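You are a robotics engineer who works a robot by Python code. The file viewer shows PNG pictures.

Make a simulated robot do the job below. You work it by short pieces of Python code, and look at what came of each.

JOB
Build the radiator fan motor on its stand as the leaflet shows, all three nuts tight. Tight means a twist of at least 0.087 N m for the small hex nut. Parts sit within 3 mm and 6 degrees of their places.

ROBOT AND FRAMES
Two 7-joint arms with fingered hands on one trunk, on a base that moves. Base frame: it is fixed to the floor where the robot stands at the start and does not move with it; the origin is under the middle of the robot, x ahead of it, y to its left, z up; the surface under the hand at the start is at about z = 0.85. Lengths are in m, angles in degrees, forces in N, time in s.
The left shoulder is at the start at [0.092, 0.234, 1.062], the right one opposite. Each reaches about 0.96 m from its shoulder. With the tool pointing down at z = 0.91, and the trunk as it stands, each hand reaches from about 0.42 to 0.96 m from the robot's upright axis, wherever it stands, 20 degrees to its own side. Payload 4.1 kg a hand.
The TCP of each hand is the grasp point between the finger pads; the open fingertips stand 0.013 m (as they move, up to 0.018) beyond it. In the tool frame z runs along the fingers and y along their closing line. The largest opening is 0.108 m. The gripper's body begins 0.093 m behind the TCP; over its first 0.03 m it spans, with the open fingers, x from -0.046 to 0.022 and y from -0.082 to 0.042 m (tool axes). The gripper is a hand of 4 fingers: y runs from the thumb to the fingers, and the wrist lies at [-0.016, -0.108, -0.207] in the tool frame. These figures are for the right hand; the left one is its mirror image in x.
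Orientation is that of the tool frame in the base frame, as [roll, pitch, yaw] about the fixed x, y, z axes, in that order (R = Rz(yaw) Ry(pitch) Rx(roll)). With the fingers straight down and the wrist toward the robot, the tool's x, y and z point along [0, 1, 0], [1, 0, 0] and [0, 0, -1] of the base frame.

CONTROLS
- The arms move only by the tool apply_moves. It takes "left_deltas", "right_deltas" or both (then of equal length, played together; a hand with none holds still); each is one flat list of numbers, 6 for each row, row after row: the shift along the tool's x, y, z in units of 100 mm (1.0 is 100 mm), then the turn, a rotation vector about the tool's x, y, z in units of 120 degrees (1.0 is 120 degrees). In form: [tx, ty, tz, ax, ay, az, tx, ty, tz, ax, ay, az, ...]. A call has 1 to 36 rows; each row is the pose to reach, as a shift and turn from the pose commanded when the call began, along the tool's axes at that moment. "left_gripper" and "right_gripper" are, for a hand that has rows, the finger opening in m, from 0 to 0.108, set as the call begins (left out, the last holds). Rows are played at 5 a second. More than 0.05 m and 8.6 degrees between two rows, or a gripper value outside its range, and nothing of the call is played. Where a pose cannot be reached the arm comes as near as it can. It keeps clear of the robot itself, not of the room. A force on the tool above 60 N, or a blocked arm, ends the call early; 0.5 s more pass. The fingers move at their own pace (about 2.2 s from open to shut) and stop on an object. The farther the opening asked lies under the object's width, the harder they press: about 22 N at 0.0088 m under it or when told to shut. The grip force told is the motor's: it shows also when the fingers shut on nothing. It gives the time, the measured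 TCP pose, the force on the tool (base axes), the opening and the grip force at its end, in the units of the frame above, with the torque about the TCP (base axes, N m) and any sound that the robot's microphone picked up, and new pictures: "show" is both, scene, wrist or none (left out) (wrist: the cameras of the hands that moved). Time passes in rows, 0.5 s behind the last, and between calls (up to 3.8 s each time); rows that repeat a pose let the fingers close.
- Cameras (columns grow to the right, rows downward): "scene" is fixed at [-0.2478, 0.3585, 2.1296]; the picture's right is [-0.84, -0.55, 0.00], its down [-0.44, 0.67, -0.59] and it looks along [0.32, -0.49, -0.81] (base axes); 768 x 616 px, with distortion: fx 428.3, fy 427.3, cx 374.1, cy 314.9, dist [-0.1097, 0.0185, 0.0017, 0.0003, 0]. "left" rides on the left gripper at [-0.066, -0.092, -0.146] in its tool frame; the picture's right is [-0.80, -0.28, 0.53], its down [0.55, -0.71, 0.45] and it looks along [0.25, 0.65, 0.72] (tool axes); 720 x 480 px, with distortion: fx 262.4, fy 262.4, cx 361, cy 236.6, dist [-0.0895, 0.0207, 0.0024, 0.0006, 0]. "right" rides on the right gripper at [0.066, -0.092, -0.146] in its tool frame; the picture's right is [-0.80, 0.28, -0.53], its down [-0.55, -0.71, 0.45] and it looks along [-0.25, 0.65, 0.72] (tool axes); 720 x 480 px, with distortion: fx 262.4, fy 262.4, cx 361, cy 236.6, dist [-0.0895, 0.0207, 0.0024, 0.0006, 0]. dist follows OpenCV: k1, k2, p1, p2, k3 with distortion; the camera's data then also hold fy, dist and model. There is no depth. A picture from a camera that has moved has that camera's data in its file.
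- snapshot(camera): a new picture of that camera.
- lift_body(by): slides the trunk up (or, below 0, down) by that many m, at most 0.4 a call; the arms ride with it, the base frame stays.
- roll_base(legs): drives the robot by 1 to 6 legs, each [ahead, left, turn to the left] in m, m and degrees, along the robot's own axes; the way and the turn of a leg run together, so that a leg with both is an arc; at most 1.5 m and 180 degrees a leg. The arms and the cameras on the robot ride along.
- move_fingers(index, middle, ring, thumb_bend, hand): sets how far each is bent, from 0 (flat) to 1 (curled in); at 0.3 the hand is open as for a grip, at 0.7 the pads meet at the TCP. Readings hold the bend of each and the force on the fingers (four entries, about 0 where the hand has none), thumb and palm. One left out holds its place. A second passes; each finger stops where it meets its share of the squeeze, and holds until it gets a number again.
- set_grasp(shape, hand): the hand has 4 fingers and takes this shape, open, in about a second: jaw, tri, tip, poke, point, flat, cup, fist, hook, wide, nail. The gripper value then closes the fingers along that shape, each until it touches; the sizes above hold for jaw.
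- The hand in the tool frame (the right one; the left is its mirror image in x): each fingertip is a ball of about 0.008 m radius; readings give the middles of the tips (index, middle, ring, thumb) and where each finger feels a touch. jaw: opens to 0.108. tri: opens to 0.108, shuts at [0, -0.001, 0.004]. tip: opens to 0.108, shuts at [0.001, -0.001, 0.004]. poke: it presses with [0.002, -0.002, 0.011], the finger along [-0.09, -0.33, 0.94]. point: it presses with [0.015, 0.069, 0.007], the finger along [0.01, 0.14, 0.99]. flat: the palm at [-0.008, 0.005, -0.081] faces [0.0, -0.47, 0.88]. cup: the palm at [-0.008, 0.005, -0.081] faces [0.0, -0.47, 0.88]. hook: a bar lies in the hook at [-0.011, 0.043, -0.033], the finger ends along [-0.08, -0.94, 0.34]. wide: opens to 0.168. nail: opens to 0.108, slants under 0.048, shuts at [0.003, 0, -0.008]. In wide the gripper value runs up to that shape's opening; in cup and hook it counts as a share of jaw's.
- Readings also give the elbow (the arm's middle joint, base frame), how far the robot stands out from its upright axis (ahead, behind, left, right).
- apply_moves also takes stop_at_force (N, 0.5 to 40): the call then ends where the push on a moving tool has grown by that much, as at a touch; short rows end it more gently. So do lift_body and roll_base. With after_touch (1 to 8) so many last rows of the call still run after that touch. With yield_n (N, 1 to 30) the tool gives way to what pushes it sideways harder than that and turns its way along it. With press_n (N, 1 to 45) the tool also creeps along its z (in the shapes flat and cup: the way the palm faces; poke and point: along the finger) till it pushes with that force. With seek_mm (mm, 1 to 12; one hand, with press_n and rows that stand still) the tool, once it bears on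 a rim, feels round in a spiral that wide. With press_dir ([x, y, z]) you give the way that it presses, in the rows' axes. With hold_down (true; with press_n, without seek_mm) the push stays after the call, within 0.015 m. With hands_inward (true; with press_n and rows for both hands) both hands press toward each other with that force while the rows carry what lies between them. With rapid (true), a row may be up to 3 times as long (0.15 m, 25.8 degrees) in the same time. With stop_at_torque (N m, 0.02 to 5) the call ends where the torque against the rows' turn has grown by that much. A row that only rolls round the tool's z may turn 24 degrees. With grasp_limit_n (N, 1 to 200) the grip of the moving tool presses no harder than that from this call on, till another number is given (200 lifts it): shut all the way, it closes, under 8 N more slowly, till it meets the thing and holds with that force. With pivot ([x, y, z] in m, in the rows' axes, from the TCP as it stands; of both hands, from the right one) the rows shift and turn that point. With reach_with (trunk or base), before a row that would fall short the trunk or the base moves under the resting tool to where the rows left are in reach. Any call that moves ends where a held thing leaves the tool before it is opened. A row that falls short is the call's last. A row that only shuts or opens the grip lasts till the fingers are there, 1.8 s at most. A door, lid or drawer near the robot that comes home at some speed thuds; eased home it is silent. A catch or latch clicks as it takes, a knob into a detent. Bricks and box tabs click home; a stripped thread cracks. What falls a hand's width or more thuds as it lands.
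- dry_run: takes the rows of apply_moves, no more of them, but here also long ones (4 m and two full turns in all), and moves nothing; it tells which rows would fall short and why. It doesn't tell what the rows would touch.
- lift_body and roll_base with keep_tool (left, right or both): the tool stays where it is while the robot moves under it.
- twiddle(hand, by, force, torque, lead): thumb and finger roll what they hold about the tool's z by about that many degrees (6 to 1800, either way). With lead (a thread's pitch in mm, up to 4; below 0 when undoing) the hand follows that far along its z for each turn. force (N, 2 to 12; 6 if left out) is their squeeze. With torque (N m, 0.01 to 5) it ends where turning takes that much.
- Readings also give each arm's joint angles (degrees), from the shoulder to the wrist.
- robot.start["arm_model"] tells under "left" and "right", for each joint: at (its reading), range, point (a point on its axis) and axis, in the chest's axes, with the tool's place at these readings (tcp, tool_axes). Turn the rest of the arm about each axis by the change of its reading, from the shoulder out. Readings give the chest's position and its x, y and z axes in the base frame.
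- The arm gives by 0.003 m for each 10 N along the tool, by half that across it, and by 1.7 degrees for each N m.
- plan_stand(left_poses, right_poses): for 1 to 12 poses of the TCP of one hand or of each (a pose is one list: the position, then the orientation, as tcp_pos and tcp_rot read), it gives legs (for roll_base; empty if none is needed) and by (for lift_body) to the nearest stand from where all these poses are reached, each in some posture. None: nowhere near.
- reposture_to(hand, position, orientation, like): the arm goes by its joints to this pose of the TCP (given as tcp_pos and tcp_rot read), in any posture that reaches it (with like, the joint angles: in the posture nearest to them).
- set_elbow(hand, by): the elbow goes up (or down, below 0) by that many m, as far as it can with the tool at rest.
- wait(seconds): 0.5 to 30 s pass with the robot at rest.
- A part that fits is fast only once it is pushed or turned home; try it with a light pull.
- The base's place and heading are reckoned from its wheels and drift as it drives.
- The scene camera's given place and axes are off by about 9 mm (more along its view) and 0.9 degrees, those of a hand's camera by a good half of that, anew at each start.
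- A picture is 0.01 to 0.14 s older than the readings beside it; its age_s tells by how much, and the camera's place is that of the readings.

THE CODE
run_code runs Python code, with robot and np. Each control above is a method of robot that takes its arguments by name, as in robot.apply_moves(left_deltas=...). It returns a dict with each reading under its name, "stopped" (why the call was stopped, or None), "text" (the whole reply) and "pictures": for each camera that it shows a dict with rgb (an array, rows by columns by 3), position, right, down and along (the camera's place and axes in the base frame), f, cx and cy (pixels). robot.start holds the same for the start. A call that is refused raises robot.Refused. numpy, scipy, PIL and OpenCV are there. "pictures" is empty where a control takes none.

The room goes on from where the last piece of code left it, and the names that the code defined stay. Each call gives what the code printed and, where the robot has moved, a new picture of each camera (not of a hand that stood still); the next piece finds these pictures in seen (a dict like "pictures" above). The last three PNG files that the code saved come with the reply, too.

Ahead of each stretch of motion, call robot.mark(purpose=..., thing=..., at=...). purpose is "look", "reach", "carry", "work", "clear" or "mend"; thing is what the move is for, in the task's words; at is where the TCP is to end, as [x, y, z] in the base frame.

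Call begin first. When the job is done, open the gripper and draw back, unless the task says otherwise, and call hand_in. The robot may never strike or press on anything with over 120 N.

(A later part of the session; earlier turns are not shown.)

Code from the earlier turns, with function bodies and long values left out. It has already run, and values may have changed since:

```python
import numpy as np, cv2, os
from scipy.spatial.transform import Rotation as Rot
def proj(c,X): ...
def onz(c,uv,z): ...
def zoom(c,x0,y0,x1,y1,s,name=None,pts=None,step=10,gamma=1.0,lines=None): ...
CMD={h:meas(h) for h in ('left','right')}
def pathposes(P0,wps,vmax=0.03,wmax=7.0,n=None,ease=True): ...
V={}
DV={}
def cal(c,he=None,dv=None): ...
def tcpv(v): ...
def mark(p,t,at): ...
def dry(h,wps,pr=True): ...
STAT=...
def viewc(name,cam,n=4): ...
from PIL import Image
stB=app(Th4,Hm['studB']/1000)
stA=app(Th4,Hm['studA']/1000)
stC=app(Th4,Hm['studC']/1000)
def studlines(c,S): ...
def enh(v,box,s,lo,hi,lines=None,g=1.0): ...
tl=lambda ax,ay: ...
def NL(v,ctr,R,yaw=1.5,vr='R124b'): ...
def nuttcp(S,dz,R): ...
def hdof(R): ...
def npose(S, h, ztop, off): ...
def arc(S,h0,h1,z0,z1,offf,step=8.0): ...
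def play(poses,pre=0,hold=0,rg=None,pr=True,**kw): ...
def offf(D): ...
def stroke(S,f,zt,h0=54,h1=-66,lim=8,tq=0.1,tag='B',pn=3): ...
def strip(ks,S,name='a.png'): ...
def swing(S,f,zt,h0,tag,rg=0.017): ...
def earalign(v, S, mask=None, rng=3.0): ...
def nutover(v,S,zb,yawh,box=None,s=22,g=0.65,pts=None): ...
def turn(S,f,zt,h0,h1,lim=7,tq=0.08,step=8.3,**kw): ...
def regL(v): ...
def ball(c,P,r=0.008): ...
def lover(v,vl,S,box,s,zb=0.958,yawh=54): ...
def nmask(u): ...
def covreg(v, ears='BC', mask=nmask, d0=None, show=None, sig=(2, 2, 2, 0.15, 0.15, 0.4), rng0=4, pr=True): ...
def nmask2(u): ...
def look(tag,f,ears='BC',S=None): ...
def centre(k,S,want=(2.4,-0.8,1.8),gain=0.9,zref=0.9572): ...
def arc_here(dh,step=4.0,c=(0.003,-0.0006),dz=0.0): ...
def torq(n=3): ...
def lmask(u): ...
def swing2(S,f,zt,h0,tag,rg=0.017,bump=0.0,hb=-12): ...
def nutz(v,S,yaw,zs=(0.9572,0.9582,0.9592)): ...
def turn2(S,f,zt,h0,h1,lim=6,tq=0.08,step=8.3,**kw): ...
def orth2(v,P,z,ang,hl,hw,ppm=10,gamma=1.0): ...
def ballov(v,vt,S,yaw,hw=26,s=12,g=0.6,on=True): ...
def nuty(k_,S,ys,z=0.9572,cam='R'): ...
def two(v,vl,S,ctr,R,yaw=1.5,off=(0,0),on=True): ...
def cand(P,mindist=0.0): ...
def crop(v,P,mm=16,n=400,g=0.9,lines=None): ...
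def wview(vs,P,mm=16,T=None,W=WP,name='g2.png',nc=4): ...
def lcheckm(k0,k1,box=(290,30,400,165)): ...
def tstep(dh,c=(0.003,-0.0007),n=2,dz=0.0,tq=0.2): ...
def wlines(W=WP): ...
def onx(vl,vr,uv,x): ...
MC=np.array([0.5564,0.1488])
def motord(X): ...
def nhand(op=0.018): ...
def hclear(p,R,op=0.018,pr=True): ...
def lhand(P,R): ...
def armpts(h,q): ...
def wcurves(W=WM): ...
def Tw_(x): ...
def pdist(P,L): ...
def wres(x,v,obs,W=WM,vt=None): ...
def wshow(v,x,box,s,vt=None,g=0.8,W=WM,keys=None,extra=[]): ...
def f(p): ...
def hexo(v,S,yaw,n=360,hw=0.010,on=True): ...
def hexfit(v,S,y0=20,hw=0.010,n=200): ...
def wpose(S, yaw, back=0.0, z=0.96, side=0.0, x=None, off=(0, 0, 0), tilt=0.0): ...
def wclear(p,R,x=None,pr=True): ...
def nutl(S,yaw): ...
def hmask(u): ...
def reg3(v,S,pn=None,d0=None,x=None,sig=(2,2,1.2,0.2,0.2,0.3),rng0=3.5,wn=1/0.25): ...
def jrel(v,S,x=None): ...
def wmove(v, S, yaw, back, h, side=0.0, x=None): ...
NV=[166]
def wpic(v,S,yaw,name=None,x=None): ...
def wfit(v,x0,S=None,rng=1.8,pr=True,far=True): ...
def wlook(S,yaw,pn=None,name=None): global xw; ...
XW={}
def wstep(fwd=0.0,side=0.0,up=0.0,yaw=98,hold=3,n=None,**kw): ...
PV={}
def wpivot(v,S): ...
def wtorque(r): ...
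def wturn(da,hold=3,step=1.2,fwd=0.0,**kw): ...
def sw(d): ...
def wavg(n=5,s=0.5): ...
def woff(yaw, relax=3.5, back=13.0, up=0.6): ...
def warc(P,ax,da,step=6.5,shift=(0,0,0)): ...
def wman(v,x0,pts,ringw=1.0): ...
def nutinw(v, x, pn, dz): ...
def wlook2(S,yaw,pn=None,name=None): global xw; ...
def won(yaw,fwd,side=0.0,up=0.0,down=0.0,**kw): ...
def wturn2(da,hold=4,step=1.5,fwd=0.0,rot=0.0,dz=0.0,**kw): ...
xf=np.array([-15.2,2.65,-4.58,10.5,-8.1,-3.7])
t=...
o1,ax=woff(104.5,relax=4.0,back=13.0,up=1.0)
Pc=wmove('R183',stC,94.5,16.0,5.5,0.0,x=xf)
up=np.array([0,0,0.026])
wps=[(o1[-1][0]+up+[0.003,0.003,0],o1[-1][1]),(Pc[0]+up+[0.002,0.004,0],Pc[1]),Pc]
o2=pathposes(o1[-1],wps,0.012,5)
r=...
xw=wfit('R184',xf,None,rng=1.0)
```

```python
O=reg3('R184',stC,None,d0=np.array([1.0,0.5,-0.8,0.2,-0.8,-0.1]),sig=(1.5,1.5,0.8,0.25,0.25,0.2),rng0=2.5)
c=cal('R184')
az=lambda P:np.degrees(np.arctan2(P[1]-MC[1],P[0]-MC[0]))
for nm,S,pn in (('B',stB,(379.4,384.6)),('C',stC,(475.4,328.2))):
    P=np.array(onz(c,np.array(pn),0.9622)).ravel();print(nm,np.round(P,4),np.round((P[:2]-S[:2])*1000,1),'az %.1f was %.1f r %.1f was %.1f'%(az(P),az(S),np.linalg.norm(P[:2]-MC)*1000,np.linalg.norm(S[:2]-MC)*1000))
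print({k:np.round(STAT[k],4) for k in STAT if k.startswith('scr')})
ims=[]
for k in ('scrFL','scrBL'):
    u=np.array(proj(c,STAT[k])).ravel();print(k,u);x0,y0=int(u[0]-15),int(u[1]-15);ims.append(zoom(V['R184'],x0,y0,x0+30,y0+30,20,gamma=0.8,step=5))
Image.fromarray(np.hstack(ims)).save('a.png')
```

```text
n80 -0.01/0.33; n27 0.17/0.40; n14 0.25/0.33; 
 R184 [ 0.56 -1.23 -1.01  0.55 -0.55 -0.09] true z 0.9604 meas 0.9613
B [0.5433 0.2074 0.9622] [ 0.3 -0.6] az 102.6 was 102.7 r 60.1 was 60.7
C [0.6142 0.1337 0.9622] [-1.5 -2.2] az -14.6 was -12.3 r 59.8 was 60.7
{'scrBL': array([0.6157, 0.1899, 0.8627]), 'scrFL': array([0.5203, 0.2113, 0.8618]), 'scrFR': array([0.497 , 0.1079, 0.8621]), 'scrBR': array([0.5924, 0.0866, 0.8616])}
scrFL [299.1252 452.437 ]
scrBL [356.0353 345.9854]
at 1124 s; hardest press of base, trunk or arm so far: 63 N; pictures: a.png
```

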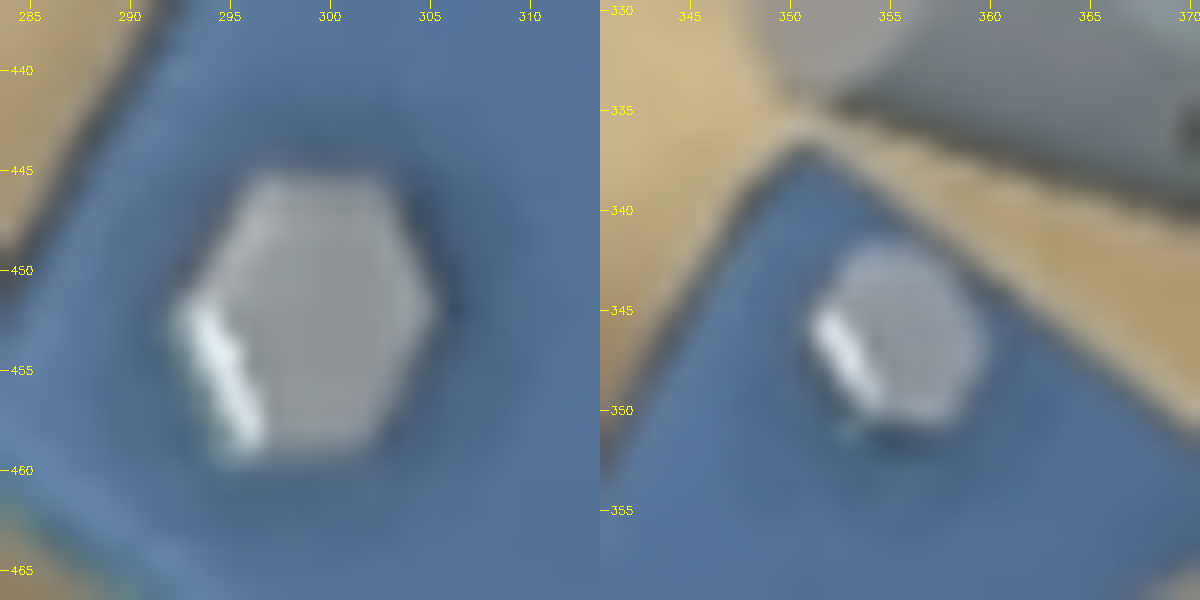

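```python
stC0=stC.copy()
O=reg3('R184',stC,np.array([475.4,328.2]),d0=np.array([1.0,0.5,-0.8,0.2,-0.8,-0.1]),sig=(1.5,1.5,0.8,0.25,0.25,0.8),rng0=2.5,wn=1/0.15);o=jrel('R184',stC,xw);fl=hexfit('R184',stC);print(fl)
P=wmove('R184',stC,o['yaw']+0.3,14.0,3.7,-0.2,x=xw);print(np.round((P[0]-CMD['right'][0])*1000,1),np.round(np.degrees(Rot.from_matrix(P[1]@CMD['right'][1].T).as_rotvec()),1),hclear(*P,0.004,pr=False)[1])
def wto(P,ss=(0.25,0.65,1.0),**kw):
    p0,R0=CMD['right'];rv=Rot.from_matrix(P[1]@R0.T).as_rotvec()
    return play([(p0+(P[0]-p0)*s,Rot.from_rotvec(rv*s).as_matrix()@R0) for s in ss],hold=3,**kw)
def wlook3(S,yaw,pn=None,name=None,sigy=0.5):
    global xw
    NV[0]+=1;v='R%d'%NV[0];pv='R%d'%(NV[0]-1);viewc(v,'right',16);DV[v]=DV[pv].copy()
    reg3(v,S,pn,sig=(1.5,1.5,0.8,0.25,0.25,sigy),rng0=2.5);x=wfit(v,xw,None,rng=1.3);XW[v]=x;xw=x.copy()
    jrel(v,S,x);wpic(v,S,yaw,name,x);return v
mark('work','set the wrench on nut C',P[0])
r=wto(P,stop_at_force=3)
v=wlook3(stC,22,sigy=0.1);print(hexfit(v,stC))
```

```text
n86 0.05/0.36; n29 0.08/0.40; n14 0.50/0.17; nut [ 0.08 -0.27] 
 R184 [-2.69  1.08 -0.18  0.7  -0.59  2.22] true z 0.9612 meas 0.9613
{'back': 17.29, 'side': 1.76, 'h': 5.96, 'yaw': 97.63, 'pitch': 0.45, 'roll': 0.24}
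(23.2, 0.37)
[-1.  -3.9 -2.9] [-0.4 -0.3  0.3] studB 9.2 earB 9.6 can 14.0
t 1125.8 hd 2.0 z 0.9578 op 0.0000 g 10.6 F [0.18, 0.08, -0.37] T [0.05, 0.01, 0.0] tips [[3.9, 8.5, -7.0], [2.2, -8.5, -8.2]] touch [[1.9, 6.2, -0.5], [1.0, -3.4, -1.5]]  
n87 -0.00/0.28; n24 0.07/0.35; n12 0.31/0.25; 
 R185 [-3.    1.16 -0.54  0.69 -0.4   2.22] true z 0.9580 meas 0.9578
ro n27 0.15/0.25; ri n49 -0.12/0.19; jn n12 0.08/0.14; jf n3 -0.04/0.09; jv1 n12 0.03/0.06; job n5 0.13/0.04; rb n19 0.08/0.11; 
 wrench [-15.21   2.63  -4.48  10.84  -8.14  -3.88] jaw [-76.7    8.82 -12.62]
{'back': 14.23, 'side': -0.67, 'h': 3.61, 'yaw': 97.79, 'pitch': -0.17, 'roll': -0.07}
(19.0, 0.36)
at 1126 s; hardest press of base, trunk or arm so far: 63 N; pictures: scene, right, wR185.png
```

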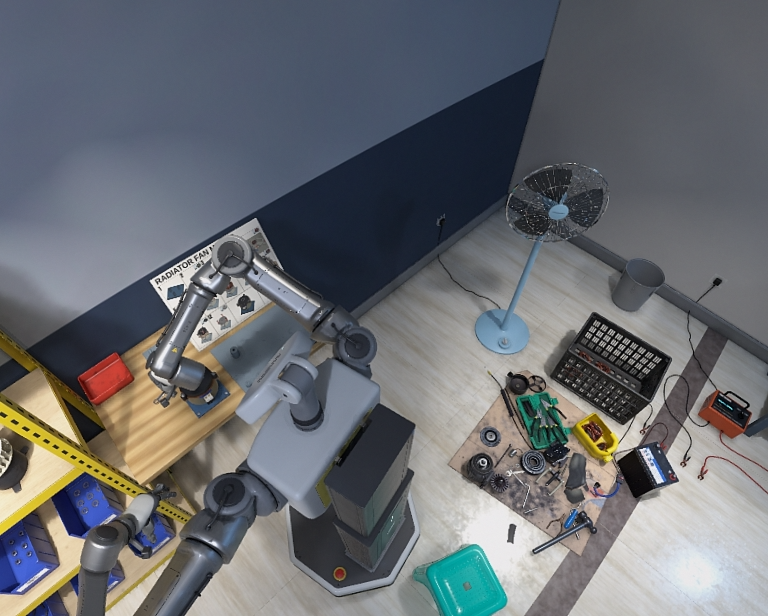

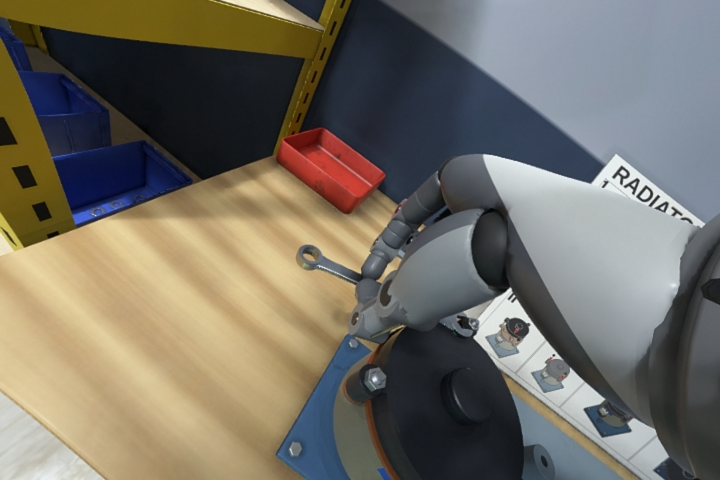

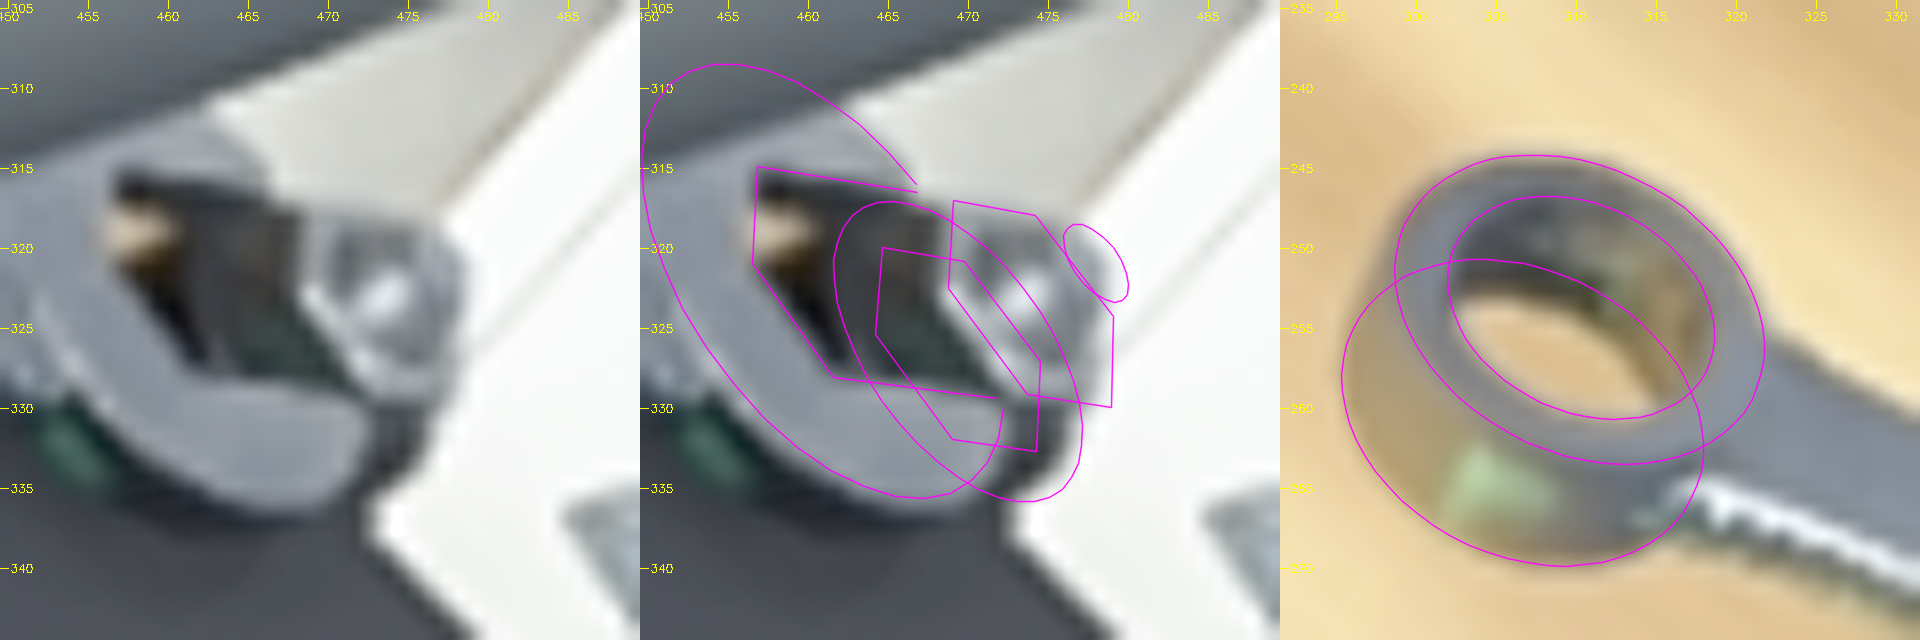

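```python
print(nutinw('R185',xw,(473.0,323.5),1.5),nutinw('R181',XW['R181'],(463.3,322.2),1.5))
s=np.radians(95.6+195);d=np.array([np.cos(s),np.sin(s),0]);print(hclear(CMD['right'][0]+d*0.012,CMD['right'][1],0.004,pr=False))
r=won(95.6,11.8,side=0.1,up=0.0,down=0.0,stop_at_force=2.5)
v=wlook3(stC,22,sigy=0.1);print(hexfit(v,stC))
```

```text
(np.float64(12.86), np.float64(-0.41)) (np.float64(2.18), np.float64(-0.34))
(np.float64(0.0053993505846358855), 'can 5.4 studB 9.5 earB 9.5')
t 1128.5 push back 0.12 side 0.11 up -0.39 T [0.05, -0.01, 0.02] g 10.1 op 0.0 went 11.8  
n72 0.00/0.19; n25 0.09/0.34; n11 0.32/0.25; 
 R186 [-3.31  2.15 -1.02  0.7  -0.29  2.22] true z 0.9575 meas 0.9585
ro n26 0.11/0.15; ri n52 -0.07/0.26; jn n7 0.13/0.37; job n5 -0.00/0.09; rb n19 0.13/0.16; 
 wrench [-15.14   2.71  -4.61  10.45  -8.34  -4.24] jaw [-76.57   9.28 -12.95]
{'back': 3.42, 'side': -0.51, 'h': 3.51, 'yaw': 98.09, 'pitch': -0.38, 'roll': -0.36}
(22.6, 0.46)
at 1129 s; hardest press of base, trunk or arm so far: 63 N; pictures: scene, right, wR186.png
```

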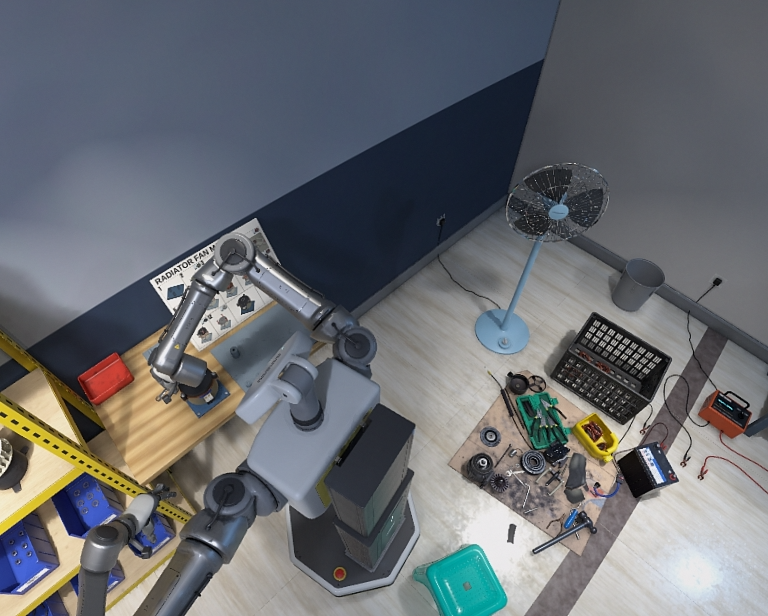

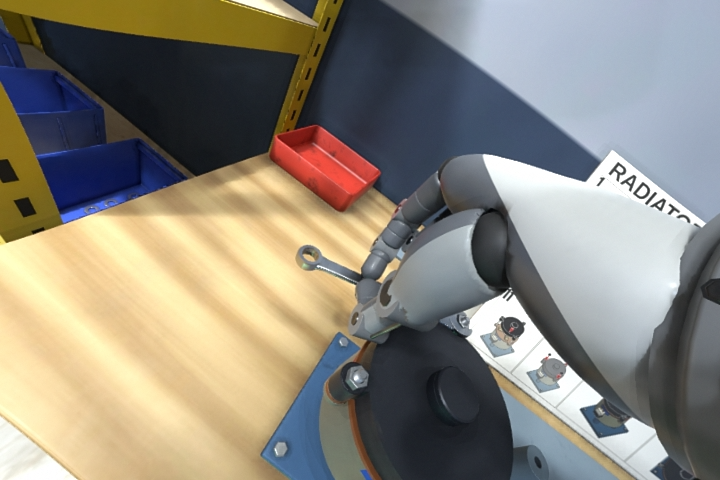

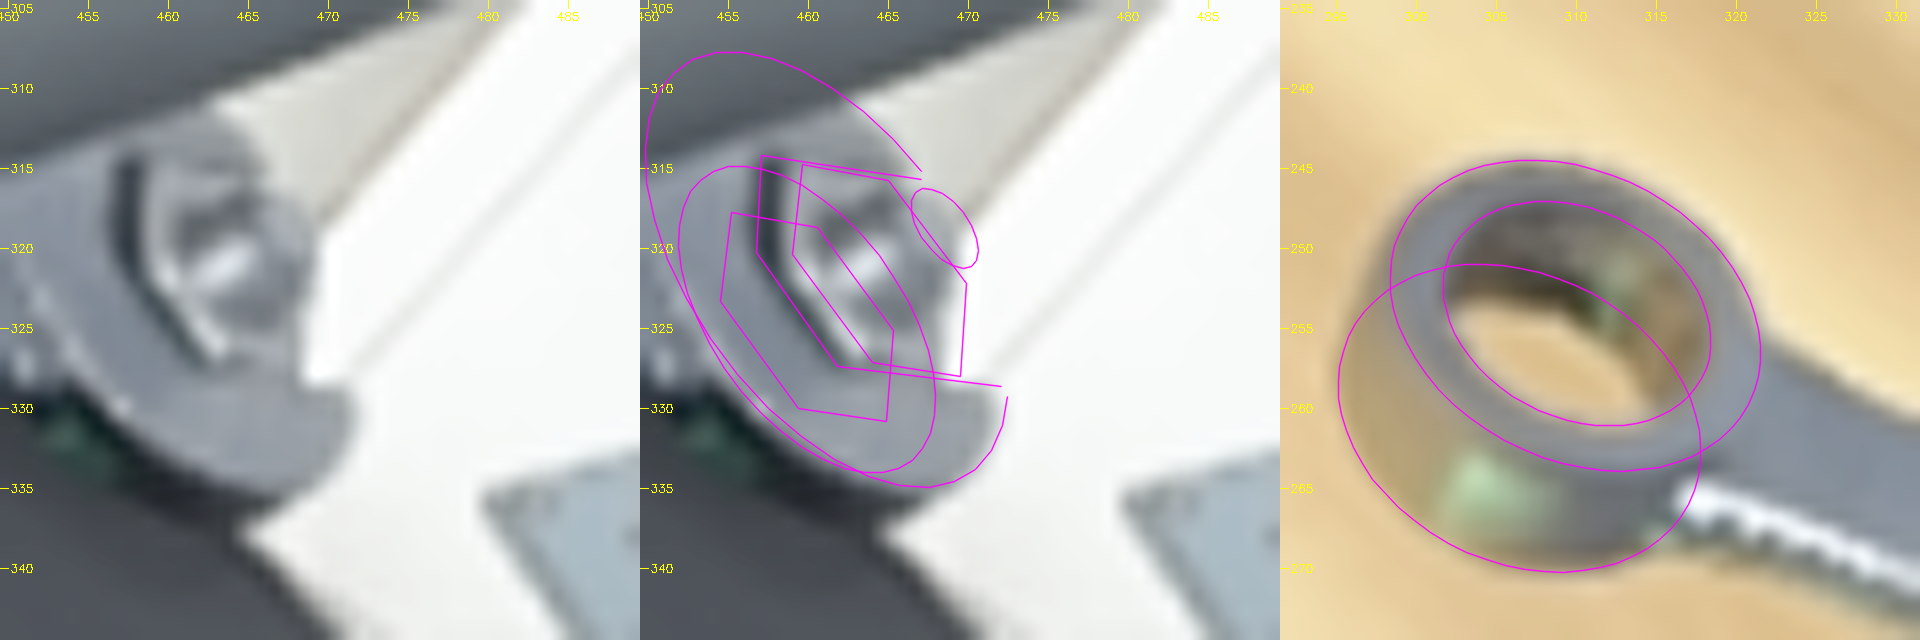

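```python
PV['t']=np.array([-0.0785,0.0094,-0.012]);PV['a']=0.0;PV['log']=[]
p0,R0=CMD['right'];ax=p0+R0@PV['t'];print(ax)
print(dry('right',[sw(d) for d in range(-20,-101,-20)],pr=False)[:200])
def wrun(amax,lim=0.085,first=0.6,da=10):
    prev=0;i=0
    while PV['a']>-amax+0.5:
        tz,tf,r=wturn2(-min(da,amax+PV['a']),step=1.7,hold=2,fwd=first if i==0 else 0,stop_at_force=2.6);i+=1;t=tz+tf
        if r['stopped'] or t>lim+0.04 or (t+prev)/2>lim or r.get('heard'): break
        prev=t
mark('work','tighten nut C with the wrench',sw(-90)[0])
wrun(50)
v=wlook3(stC,(22+PV['a']+4)%60,sigy=0.1);print(hexfit(v,stC))
```

```text
[0.6146 0.1345 0.9615]
every row is in reach
t 1130.6 turned -10.0  Tz 0.00 + rxF 0.129 = 0.129 | radial 1.83 up 0.32 g 9.6 op 0.0000 22.7 13.1 STOP 
n63 -0.00/0.16; n33 -0.03/0.40; n18 0.26/0.28; 
 R187 [-2.56  1.78 -1.98  0.45 -0.2   2.22] true z 0.9563 meas 0.9585
ro n24 0.06/0.23; ri n61 -0.01/0.17; jn n8 0.11/0.26; jv1 n12 0.05/0.06; job n7 0.16/0.23; rb n19 0.14/0.16; 
 wrench [-15.09   2.84  -4.79   9.56  -8.8   -4.62] jaw [-76.41   9.79 -13.65]
{'back': 1.56, 'side': -0.63, 'h': 3.2, 'yaw': 88.71, 'pitch': -0.96, 'roll': -0.91}
(17.3, 0.43)
at 1131 s; hardest press of base, trunk or arm so far: 63 N; pictures: scene, right, wR187.png
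```

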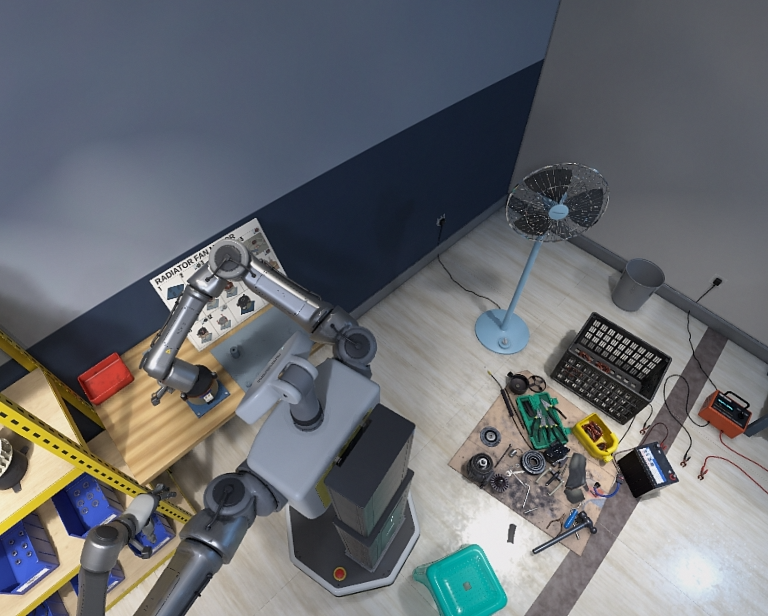

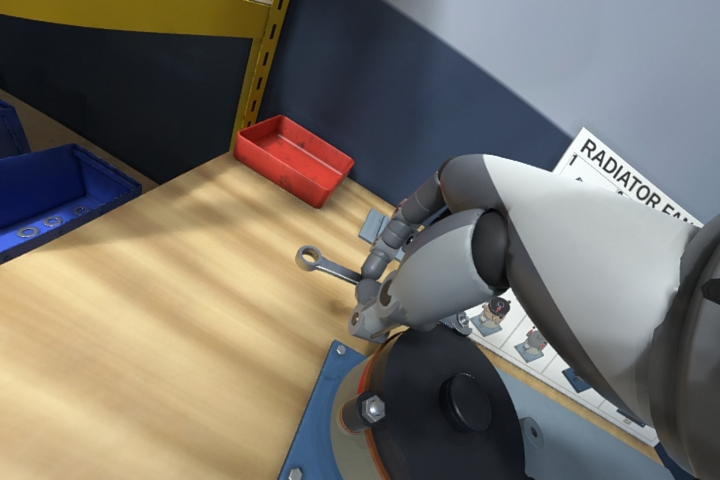

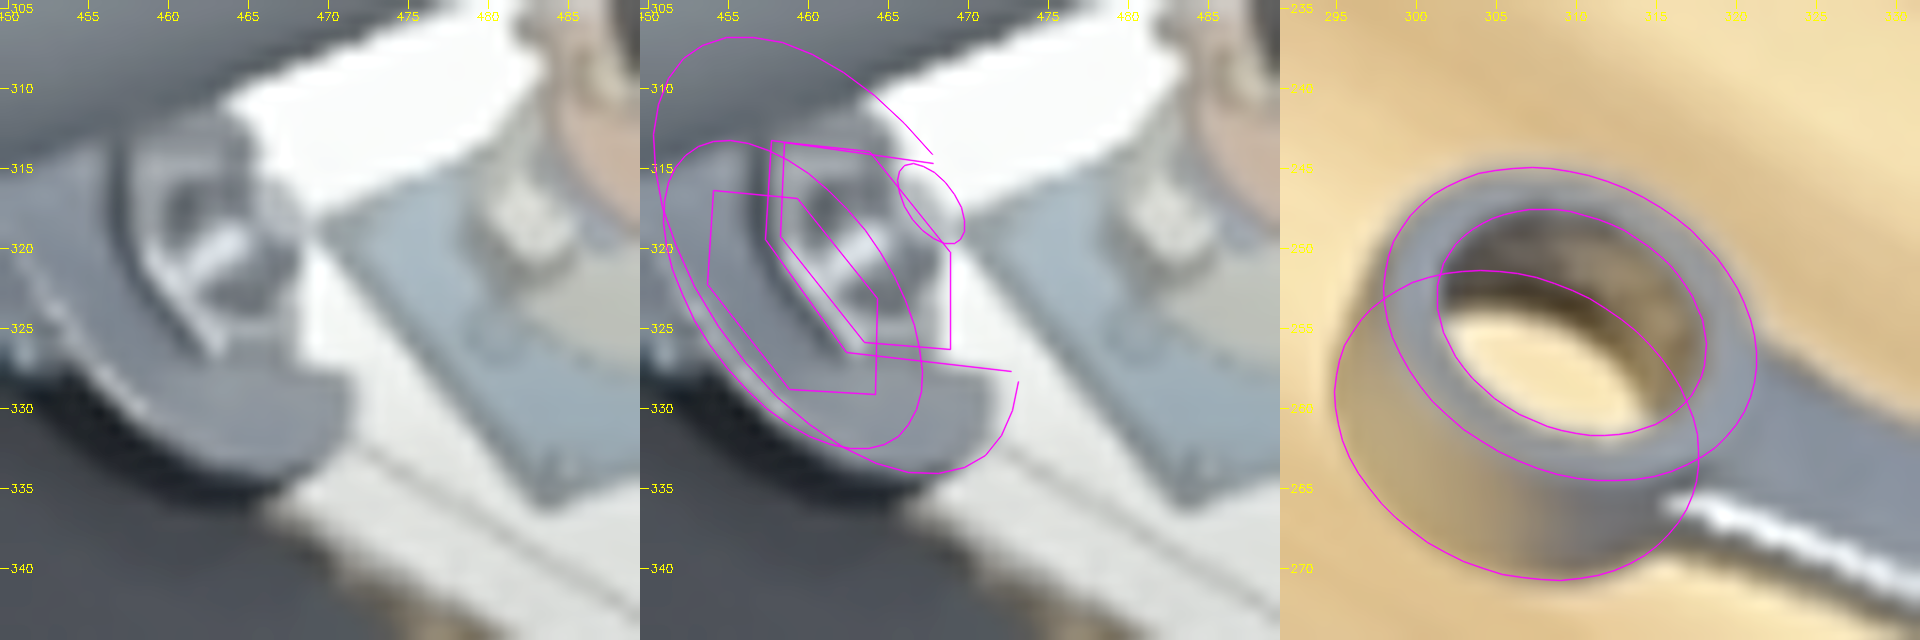

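```python
z=wavg(4,0.6)
for i in range(3):
    if z>0.16: break
    tz,tf,r=wturn2(-3.5 if z>0.09 else -6,step=1.0,hold=4,stop_at_force=2.6)
    z=wavg(3,0.6)
v=wlook3(stC,12,sigy=0.1);print(hexfit(v,stC))
```

```text
mean Tz 0.007 rxF 0.064 twist 0.071 +- 0.010 | radial 1.02 up -0.35 [ 0.01  0.01  0.02 -0.01] [0.046 0.051 0.081 0.077]
t 1135.2 turned -16.0  Tz 0.02 + rxF 0.102 = 0.122 | radial 0.92 up -0.09 g 10.2 op 0.0000 22.6 13.1  
mean Tz 0.010 rxF 0.110 twist 0.120 +- 0.014 | radial 1.30 up -0.37 [0.01 0.02 0.  ] [0.133 0.102 0.094]
t 1138.8 turned -19.5  Tz 0.02 + rxF 0.110 = 0.130 | radial 0.40 up -0.62 g 10.0 op 0.0000 23.7 12.9  
mean Tz 0.027 rxF 0.084 twist 0.111 +- 0.013 | radial 0.31 up -0.48 [0.02 0.01 0.05] [0.093 0.077 0.082]
t 1142.2 turned -23.0  Tz -0.01 + rxF 0.086 = 0.076 | radial 1.52 up -1.00 g 10.2 op 0.0000 23.3 13.2 STOP 
mean Tz 0.023 rxF 0.130 twist 0.154 +- 0.020 | radial 0.62 up -0.10 [0.04 0.   0.03] [0.144 0.116 0.131]
n92 -0.07/0.27; n22 0.17/0.22; n18 0.45/0.31; 
 R188 [-3.18  3.92 -0.66  0.46 -0.2   2.21] true z 0.9581 meas 0.9578
ro n25 0.13/0.20; ri n54 -0.04/0.15; jn n12 0.08/0.18; jv1 n12 0.01/0.11; job n3 0.17/0.09; rb n19 0.20/0.15; 
 wrench [-15.07   2.78  -4.69  10.05  -8.29  -4.79] jaw [-76.45   9.91 -12.95]
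{'back': 3.29, 'side': -1.35, 'h': 4.59, 'yaw': 76.53, 'pitch': -0.67, 'roll': -0.3}
(6.2, 0.31)
at 1144 s; hardest press of base, trunk or arm so far: 63 N; pictures: scene, right, wR188.png
```

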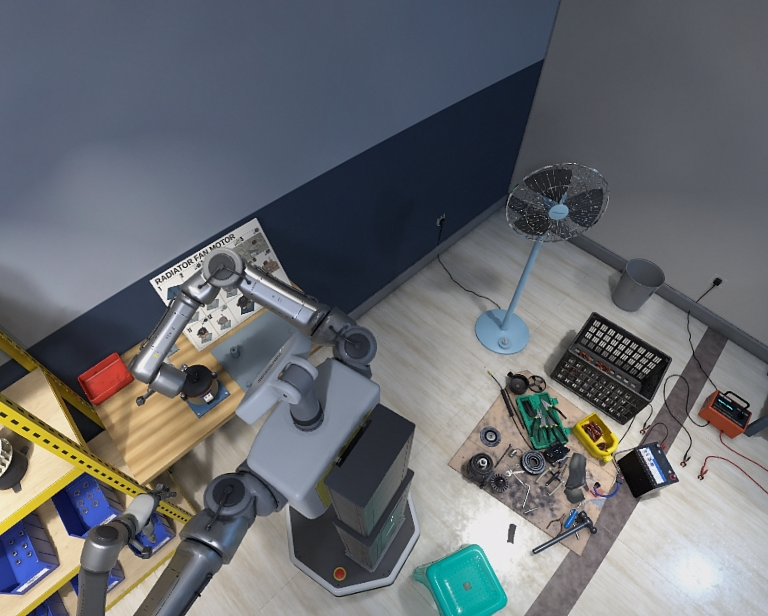

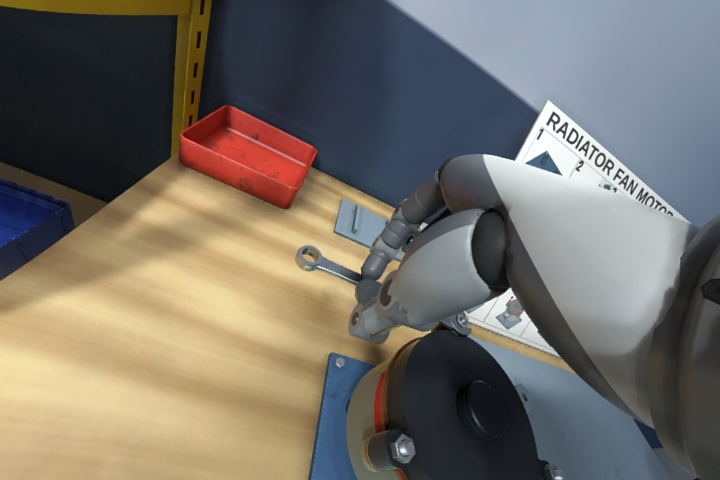

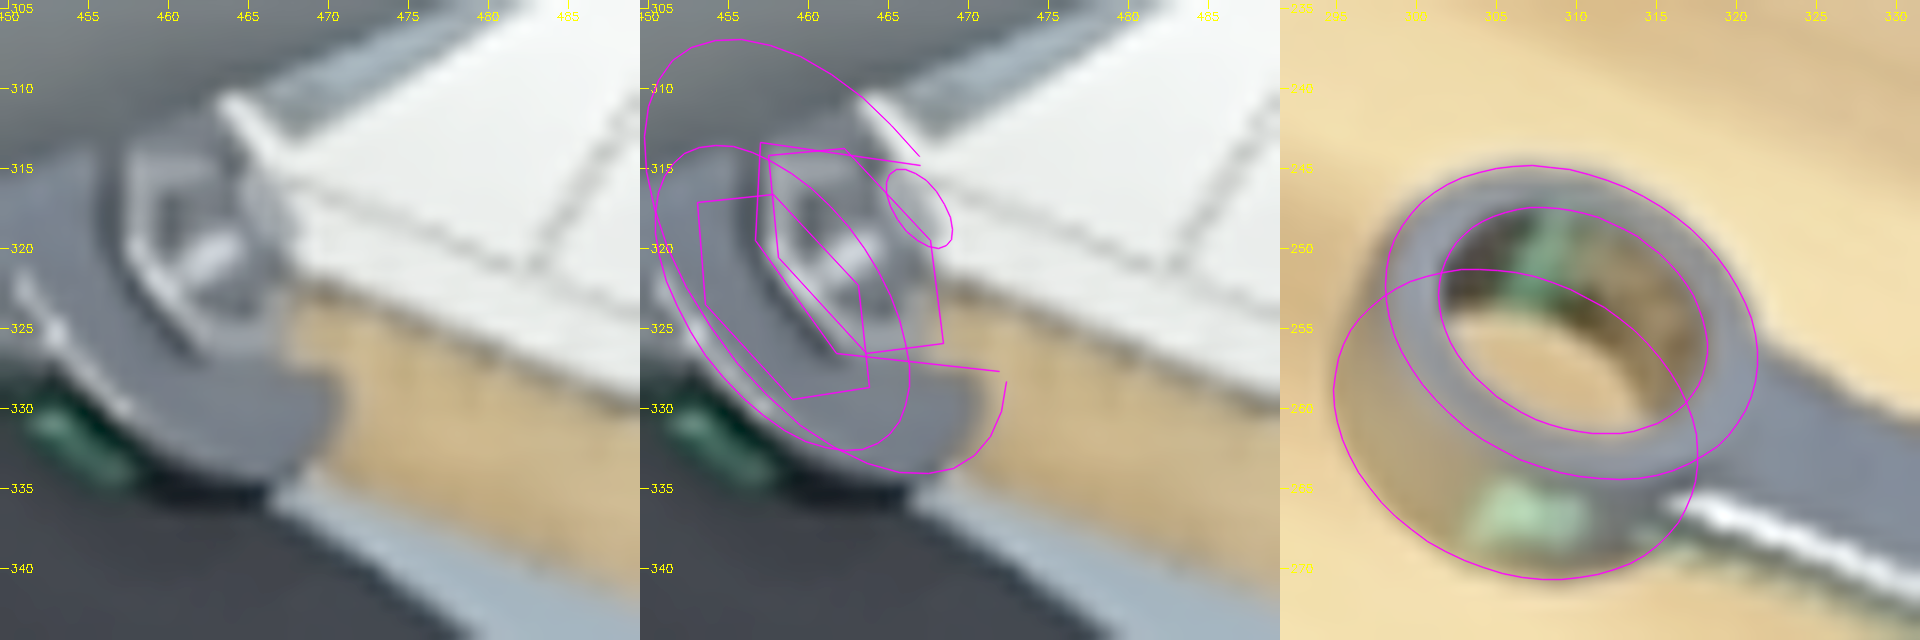

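```python
for i in range(4):
    tz,tf,r=wturn2(-4,step=1.0,hold=5,fwd=-0.1,stop_at_force=2.6)
    if tz+tf>0.17 or r.get('heard'):
        z=wavg(3,0.6)
        if z>0.175 or r.get('heard'): break
v=wlook3(stC,(22+PV['a']+6)%60,sigy=0.1);print(hexfit(v,stC))
```

```text
t 1146.0 turned -27.0  Tz 0.05 + rxF 0.111 = 0.161 | radial 1.13 up -0.55 g 10.1 op 0.0000 23.3 13.5  
t 1148.0 turned -31.0  Tz 0.04 + rxF 0.172 = 0.212 | radial -0.51 up -0.70 g 9.2 op 0.0000 22.2 13.7  
mean Tz 0.013 rxF 0.178 twist 0.191 +- 0.018 | radial -0.74 up -0.52 [ 0.04 -0.01  0.01] [0.188 0.184 0.162]
n98 -0.07/0.35; n31 0.12/0.37; n19 0.48/0.21; 
 R189 [-2.75  3.48 -0.4   0.42 -0.25  2.21] true z 0.9583 meas 0.9581
ro n26 0.13/0.23; ri n59 -0.04/0.17; jn n12 0.15/0.39; jv1 n12 0.05/0.12; job n4 0.57/0.17; rb n19 0.13/0.16; 
 wrench [-15.12   2.87  -4.44   9.64  -7.71  -4.91] jaw [-76.57  10.05 -12.1 ]
{'back': 2.39, 'side': -0.86, 'h': 4.05, 'yaw': 68.67, 'pitch': -0.15, 'roll': -0.74}
(59.9, 0.39)
at 1150 s; hardest press of base, trunk or arm so far: 63 N; pictures: scene, right, wR189.png
```

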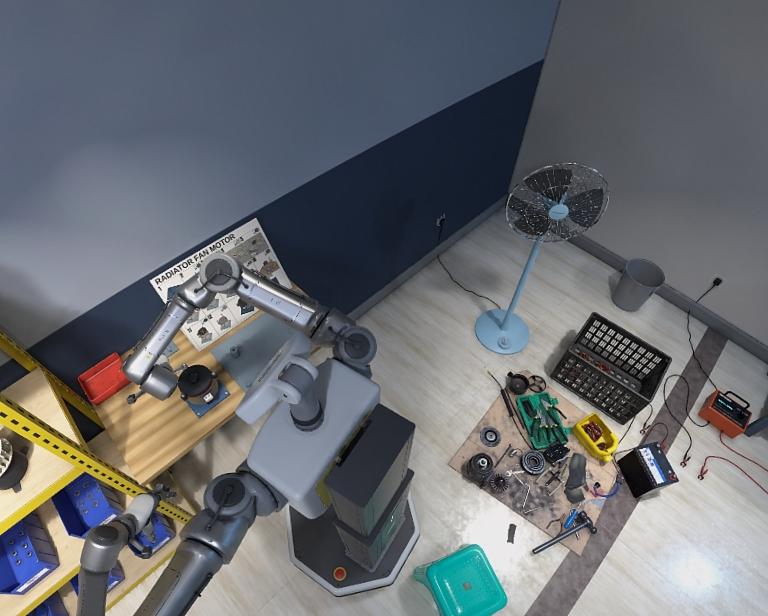

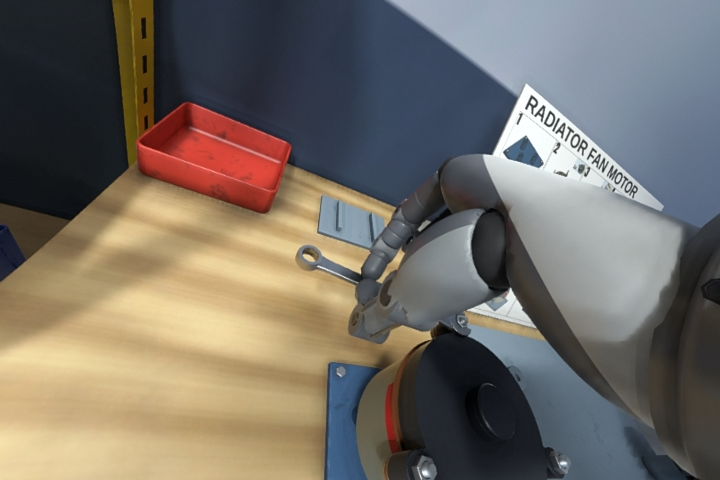

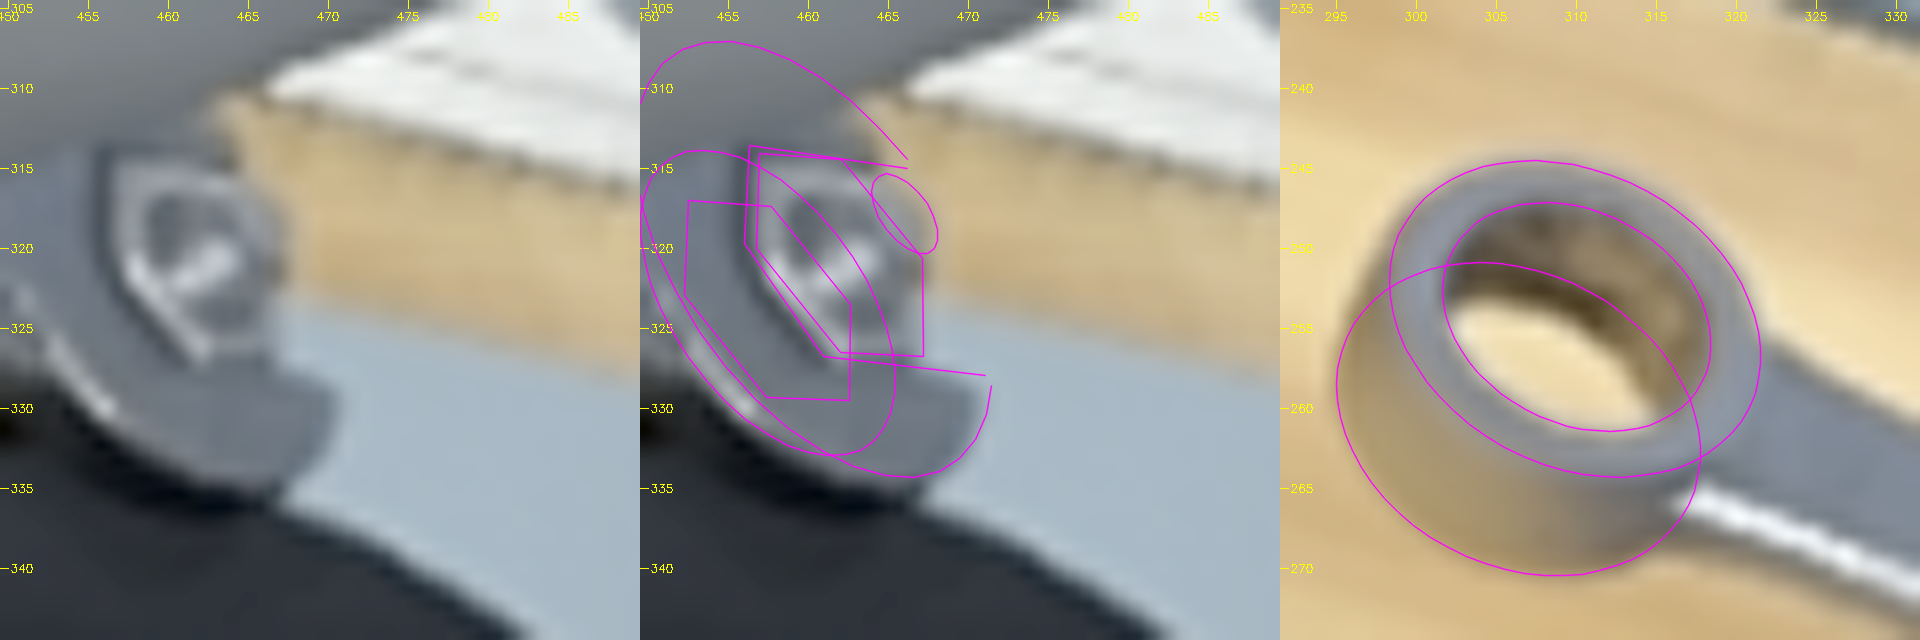

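```python
DVc=DV['R189'].copy()
O=reg3('R189',stC,None,d0=np.array([1.0,0.3,-0.8,0.3,-0.6,-0.05]),sig=(1.5,1.5,0.8,0.25,0.25,0.15),rng0=3.0)
c=cal('R189');ims=[]
for k,S in (('A',stA-[0,0,0.004]),('B',stB-[0,0,0.004]),('scr',STAT['scrBL'])):
    u=np.array(proj(c,S)).ravel();print(k,u);x0,y0=int(u[0]-20),int(min(u[1]-20,440));ims.append(wshow('R189',xw,(x0,y0,x0+40,y0+40),15,extra=nutl(S,22 if k=='A' else 32) if k!='scr' else [],keys=['jn'],g=0.7))
Image.fromarray(np.hstack(ims)).save('a.png')
print(hexfit('R189',stA))
```

```text
n89 -0.05/0.31; n32 0.02/0.39; n18 0.33/0.18; 
 R189 [-0.25 -0.78 -0.87  0.33 -0.4  -0.05] true z 0.9579 meas 0.9581
A [561.5312 457.4928]
B [426.0509 472.0081]
scr [340.5946 370.6412]
(28.4, 0.15)
at 1150 s; hardest press of base, trunk or arm so far: 63 N; pictures: a.png
```

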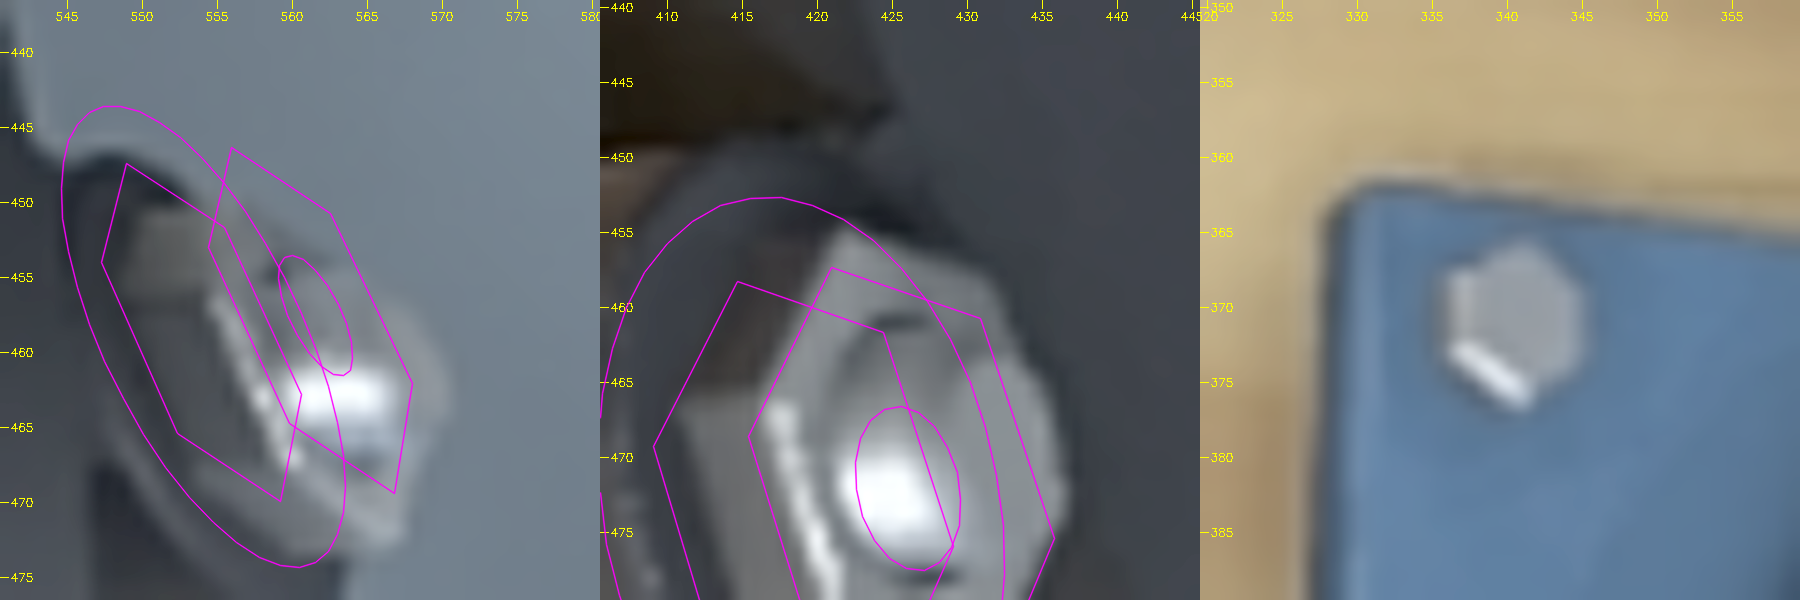

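```python
c=cal('R189');stA0=stA.copy();stB0=stB.copy()
for nm,S,pn in (('A',stA,(561.3,461.3)),('B',stB,(426.5,469.3)),('C',stC,(461.8,320.8))):
    P=np.array(onz(c,np.array(pn),0.9622)).ravel();print(nm,np.round(P,4),np.round((P[:2]-S[:2])*1000,1),'az %.1f was %.1f r %.1f was %.1f'%(az(P),az(S),np.linalg.norm(P[:2]-MC)*1000,np.linalg.norm(S[:2]-MC)*1000))
Q2=Rot.from_euler('z',-1.9,degrees=True).as_matrix()[:2,:2]
for S in (stA,stB,stC): S[:2]=MC+Q2@(S[:2]-MC)
print(stA,stB,stC)
o1,ax=woff(71.5,relax=5.0,back=13.0,up=1.0)
Pa=wmove('R181',stA,156.5,16.0,6.0,0.0,x=xf)
up=np.array([0,0,0.03])
Rm=Rot.from_euler('z',42,degrees=True).as_matrix()@o1[-1][1]
wps=[(o1[-1][0]+up+[0.0,0.003,0],o1[-1][1]),(np.array([0.52,0.215,0.992]),Rm),(Pa[0]+up+[-0.003,0.002,0],Pa[1]),Pa]
o2=pathposes(o1[-1],wps,0.02,6.5)
print(len(o1),len(o2))
for P in o2: print(np.round(P[0],4),round(hdof(P[1])),hclear(*P,0.004,pr=False)[1],'|',wclear(*P,x=xf))
print(dry('right',o2[2::3]+[o2[-1]],pr=False)[:300])
```

```text
A [0.5183 0.1025 0.9622] [-1.4  2. ] az -129.5 was -127.3 r 60.0 was 60.7
B [0.5439 0.2071 0.9622] [ 0.8 -0.9] az 102.1 was 102.7 r 59.7 was 60.7
C [0.6147 0.1339 0.9622] [-1. -2.] az -14.4 was -12.3 r 60.2 was 60.7
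[0.5181 0.1018 0.9664] [0.545  0.2084 0.9664] [0.6153 0.134  0.9665]
9 20
[0.6385 0.2252 0.9736] -24 can 45.8 studB 53.3 earB 53.5 | studC 9.8 can 17.7 zmin 0.9721
[0.6385 0.2265 0.987 ] -24 can 54.1 studB 59.0 earB 60.7 | studC 22.8 can 31.2 zmin 0.9855
[0.6378 0.2266 0.99  ] -22 can 54.8 studB 58.9 earB 61.1 | studC 25.9 can 34.2 zmin 0.9885
[0.6315 0.2262 0.9906] -17 can 50.5 studB 52.3 earB 55.3 | studC 26.0 can 34.7 zmin 0.9890
[0.619  0.2254 0.991 ] -11 studB 41.8 can 45.2 earB 46.3 | studC 26.2 can 35.1 zmin 0.9895
[0.601  0.2241 0.9914] -6 studB 30.7 earB 37.7 can 40.7 | studC 26.7 boss 31.9 zmin 0.9898
[0.5793 0.2223 0.9916] 0 studB 26.1 earB 35.0 can 38.8 | boss 26.0 studC 30.3 zmin 0.9901
[0.5562 0.22   0.9918] 7 studB 26.0 earB 35.0 can 38.7 | boss 25.3 studB 26.4 zmin 0.9902
[0.5344 0.2174 0.9919] 13 studB 29.5 earB 37.5 can 40.2 | boss 25.4 studB 26.1 zmin 0.9904
[0.5169 0.2142 0.992 ] 19 studB 33.2 earB 40.5 can 43.3 | boss 25.5 studB 29.2 zmin 0.9905
[0.4998 0.2065 0.9921] 26 studB 41.5 can 45.9 earB 47.4 | boss 25.5 can 35.7 zmin 0.9907
[0.4818 0.194  0.9922] 32 can 48.9 studB 52.3 conn 53.8 | boss 26.5 studA 32.2 zmin 0.9908
[0.4644 0.1792 0.9923] 38 can 54.4 conn 56.7 studB 67.4 | studA 27.9 boss 33.1 zmin 0.9910
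[0.4492 0.1642 0.9924] 44 conn 60.7 can 62.0 boss 76.2 | studA 27.2 can 36.1 zmin 0.9911
[0.4371 0.1511 0.9924] 50 conn 65.4 can 69.4 studA 77.4 | studA 27.6 earA 36.5 zmin 0.9912
[0.4289 0.1412 0.9925] 55 conn 70.3 can 75.0 studA 78.5 | studA 28.1 earA 36.7 zmin 0.9913
[0.4249 0.1355 0.9925] 60 conn 73.6 can 76.9 studA 79.8 | studA 28.5 earA 36.8 zmin 0.9913
[0.4245 0.1335 0.9899] 62 conn 72.3 can 74.8 studA 77.9 | studA 26.1 earA 34.2 zmin 0.9888
[0.4255 0.1326 0.9764] 62 conn 61.7 can 62.9 studA 67.5 | studA 13.5 earA 20.8 zmin 0.9753
[0.4274 0.1322 0.9625] 62 conn 50.3 can 50.6 studA 57.5 | studA 6.1 earA 6.9 zmin 0.9614
every row is in reach
at 1150 s; hardest press of base, trunk or arm so far: 63 N; pictures: scene
```

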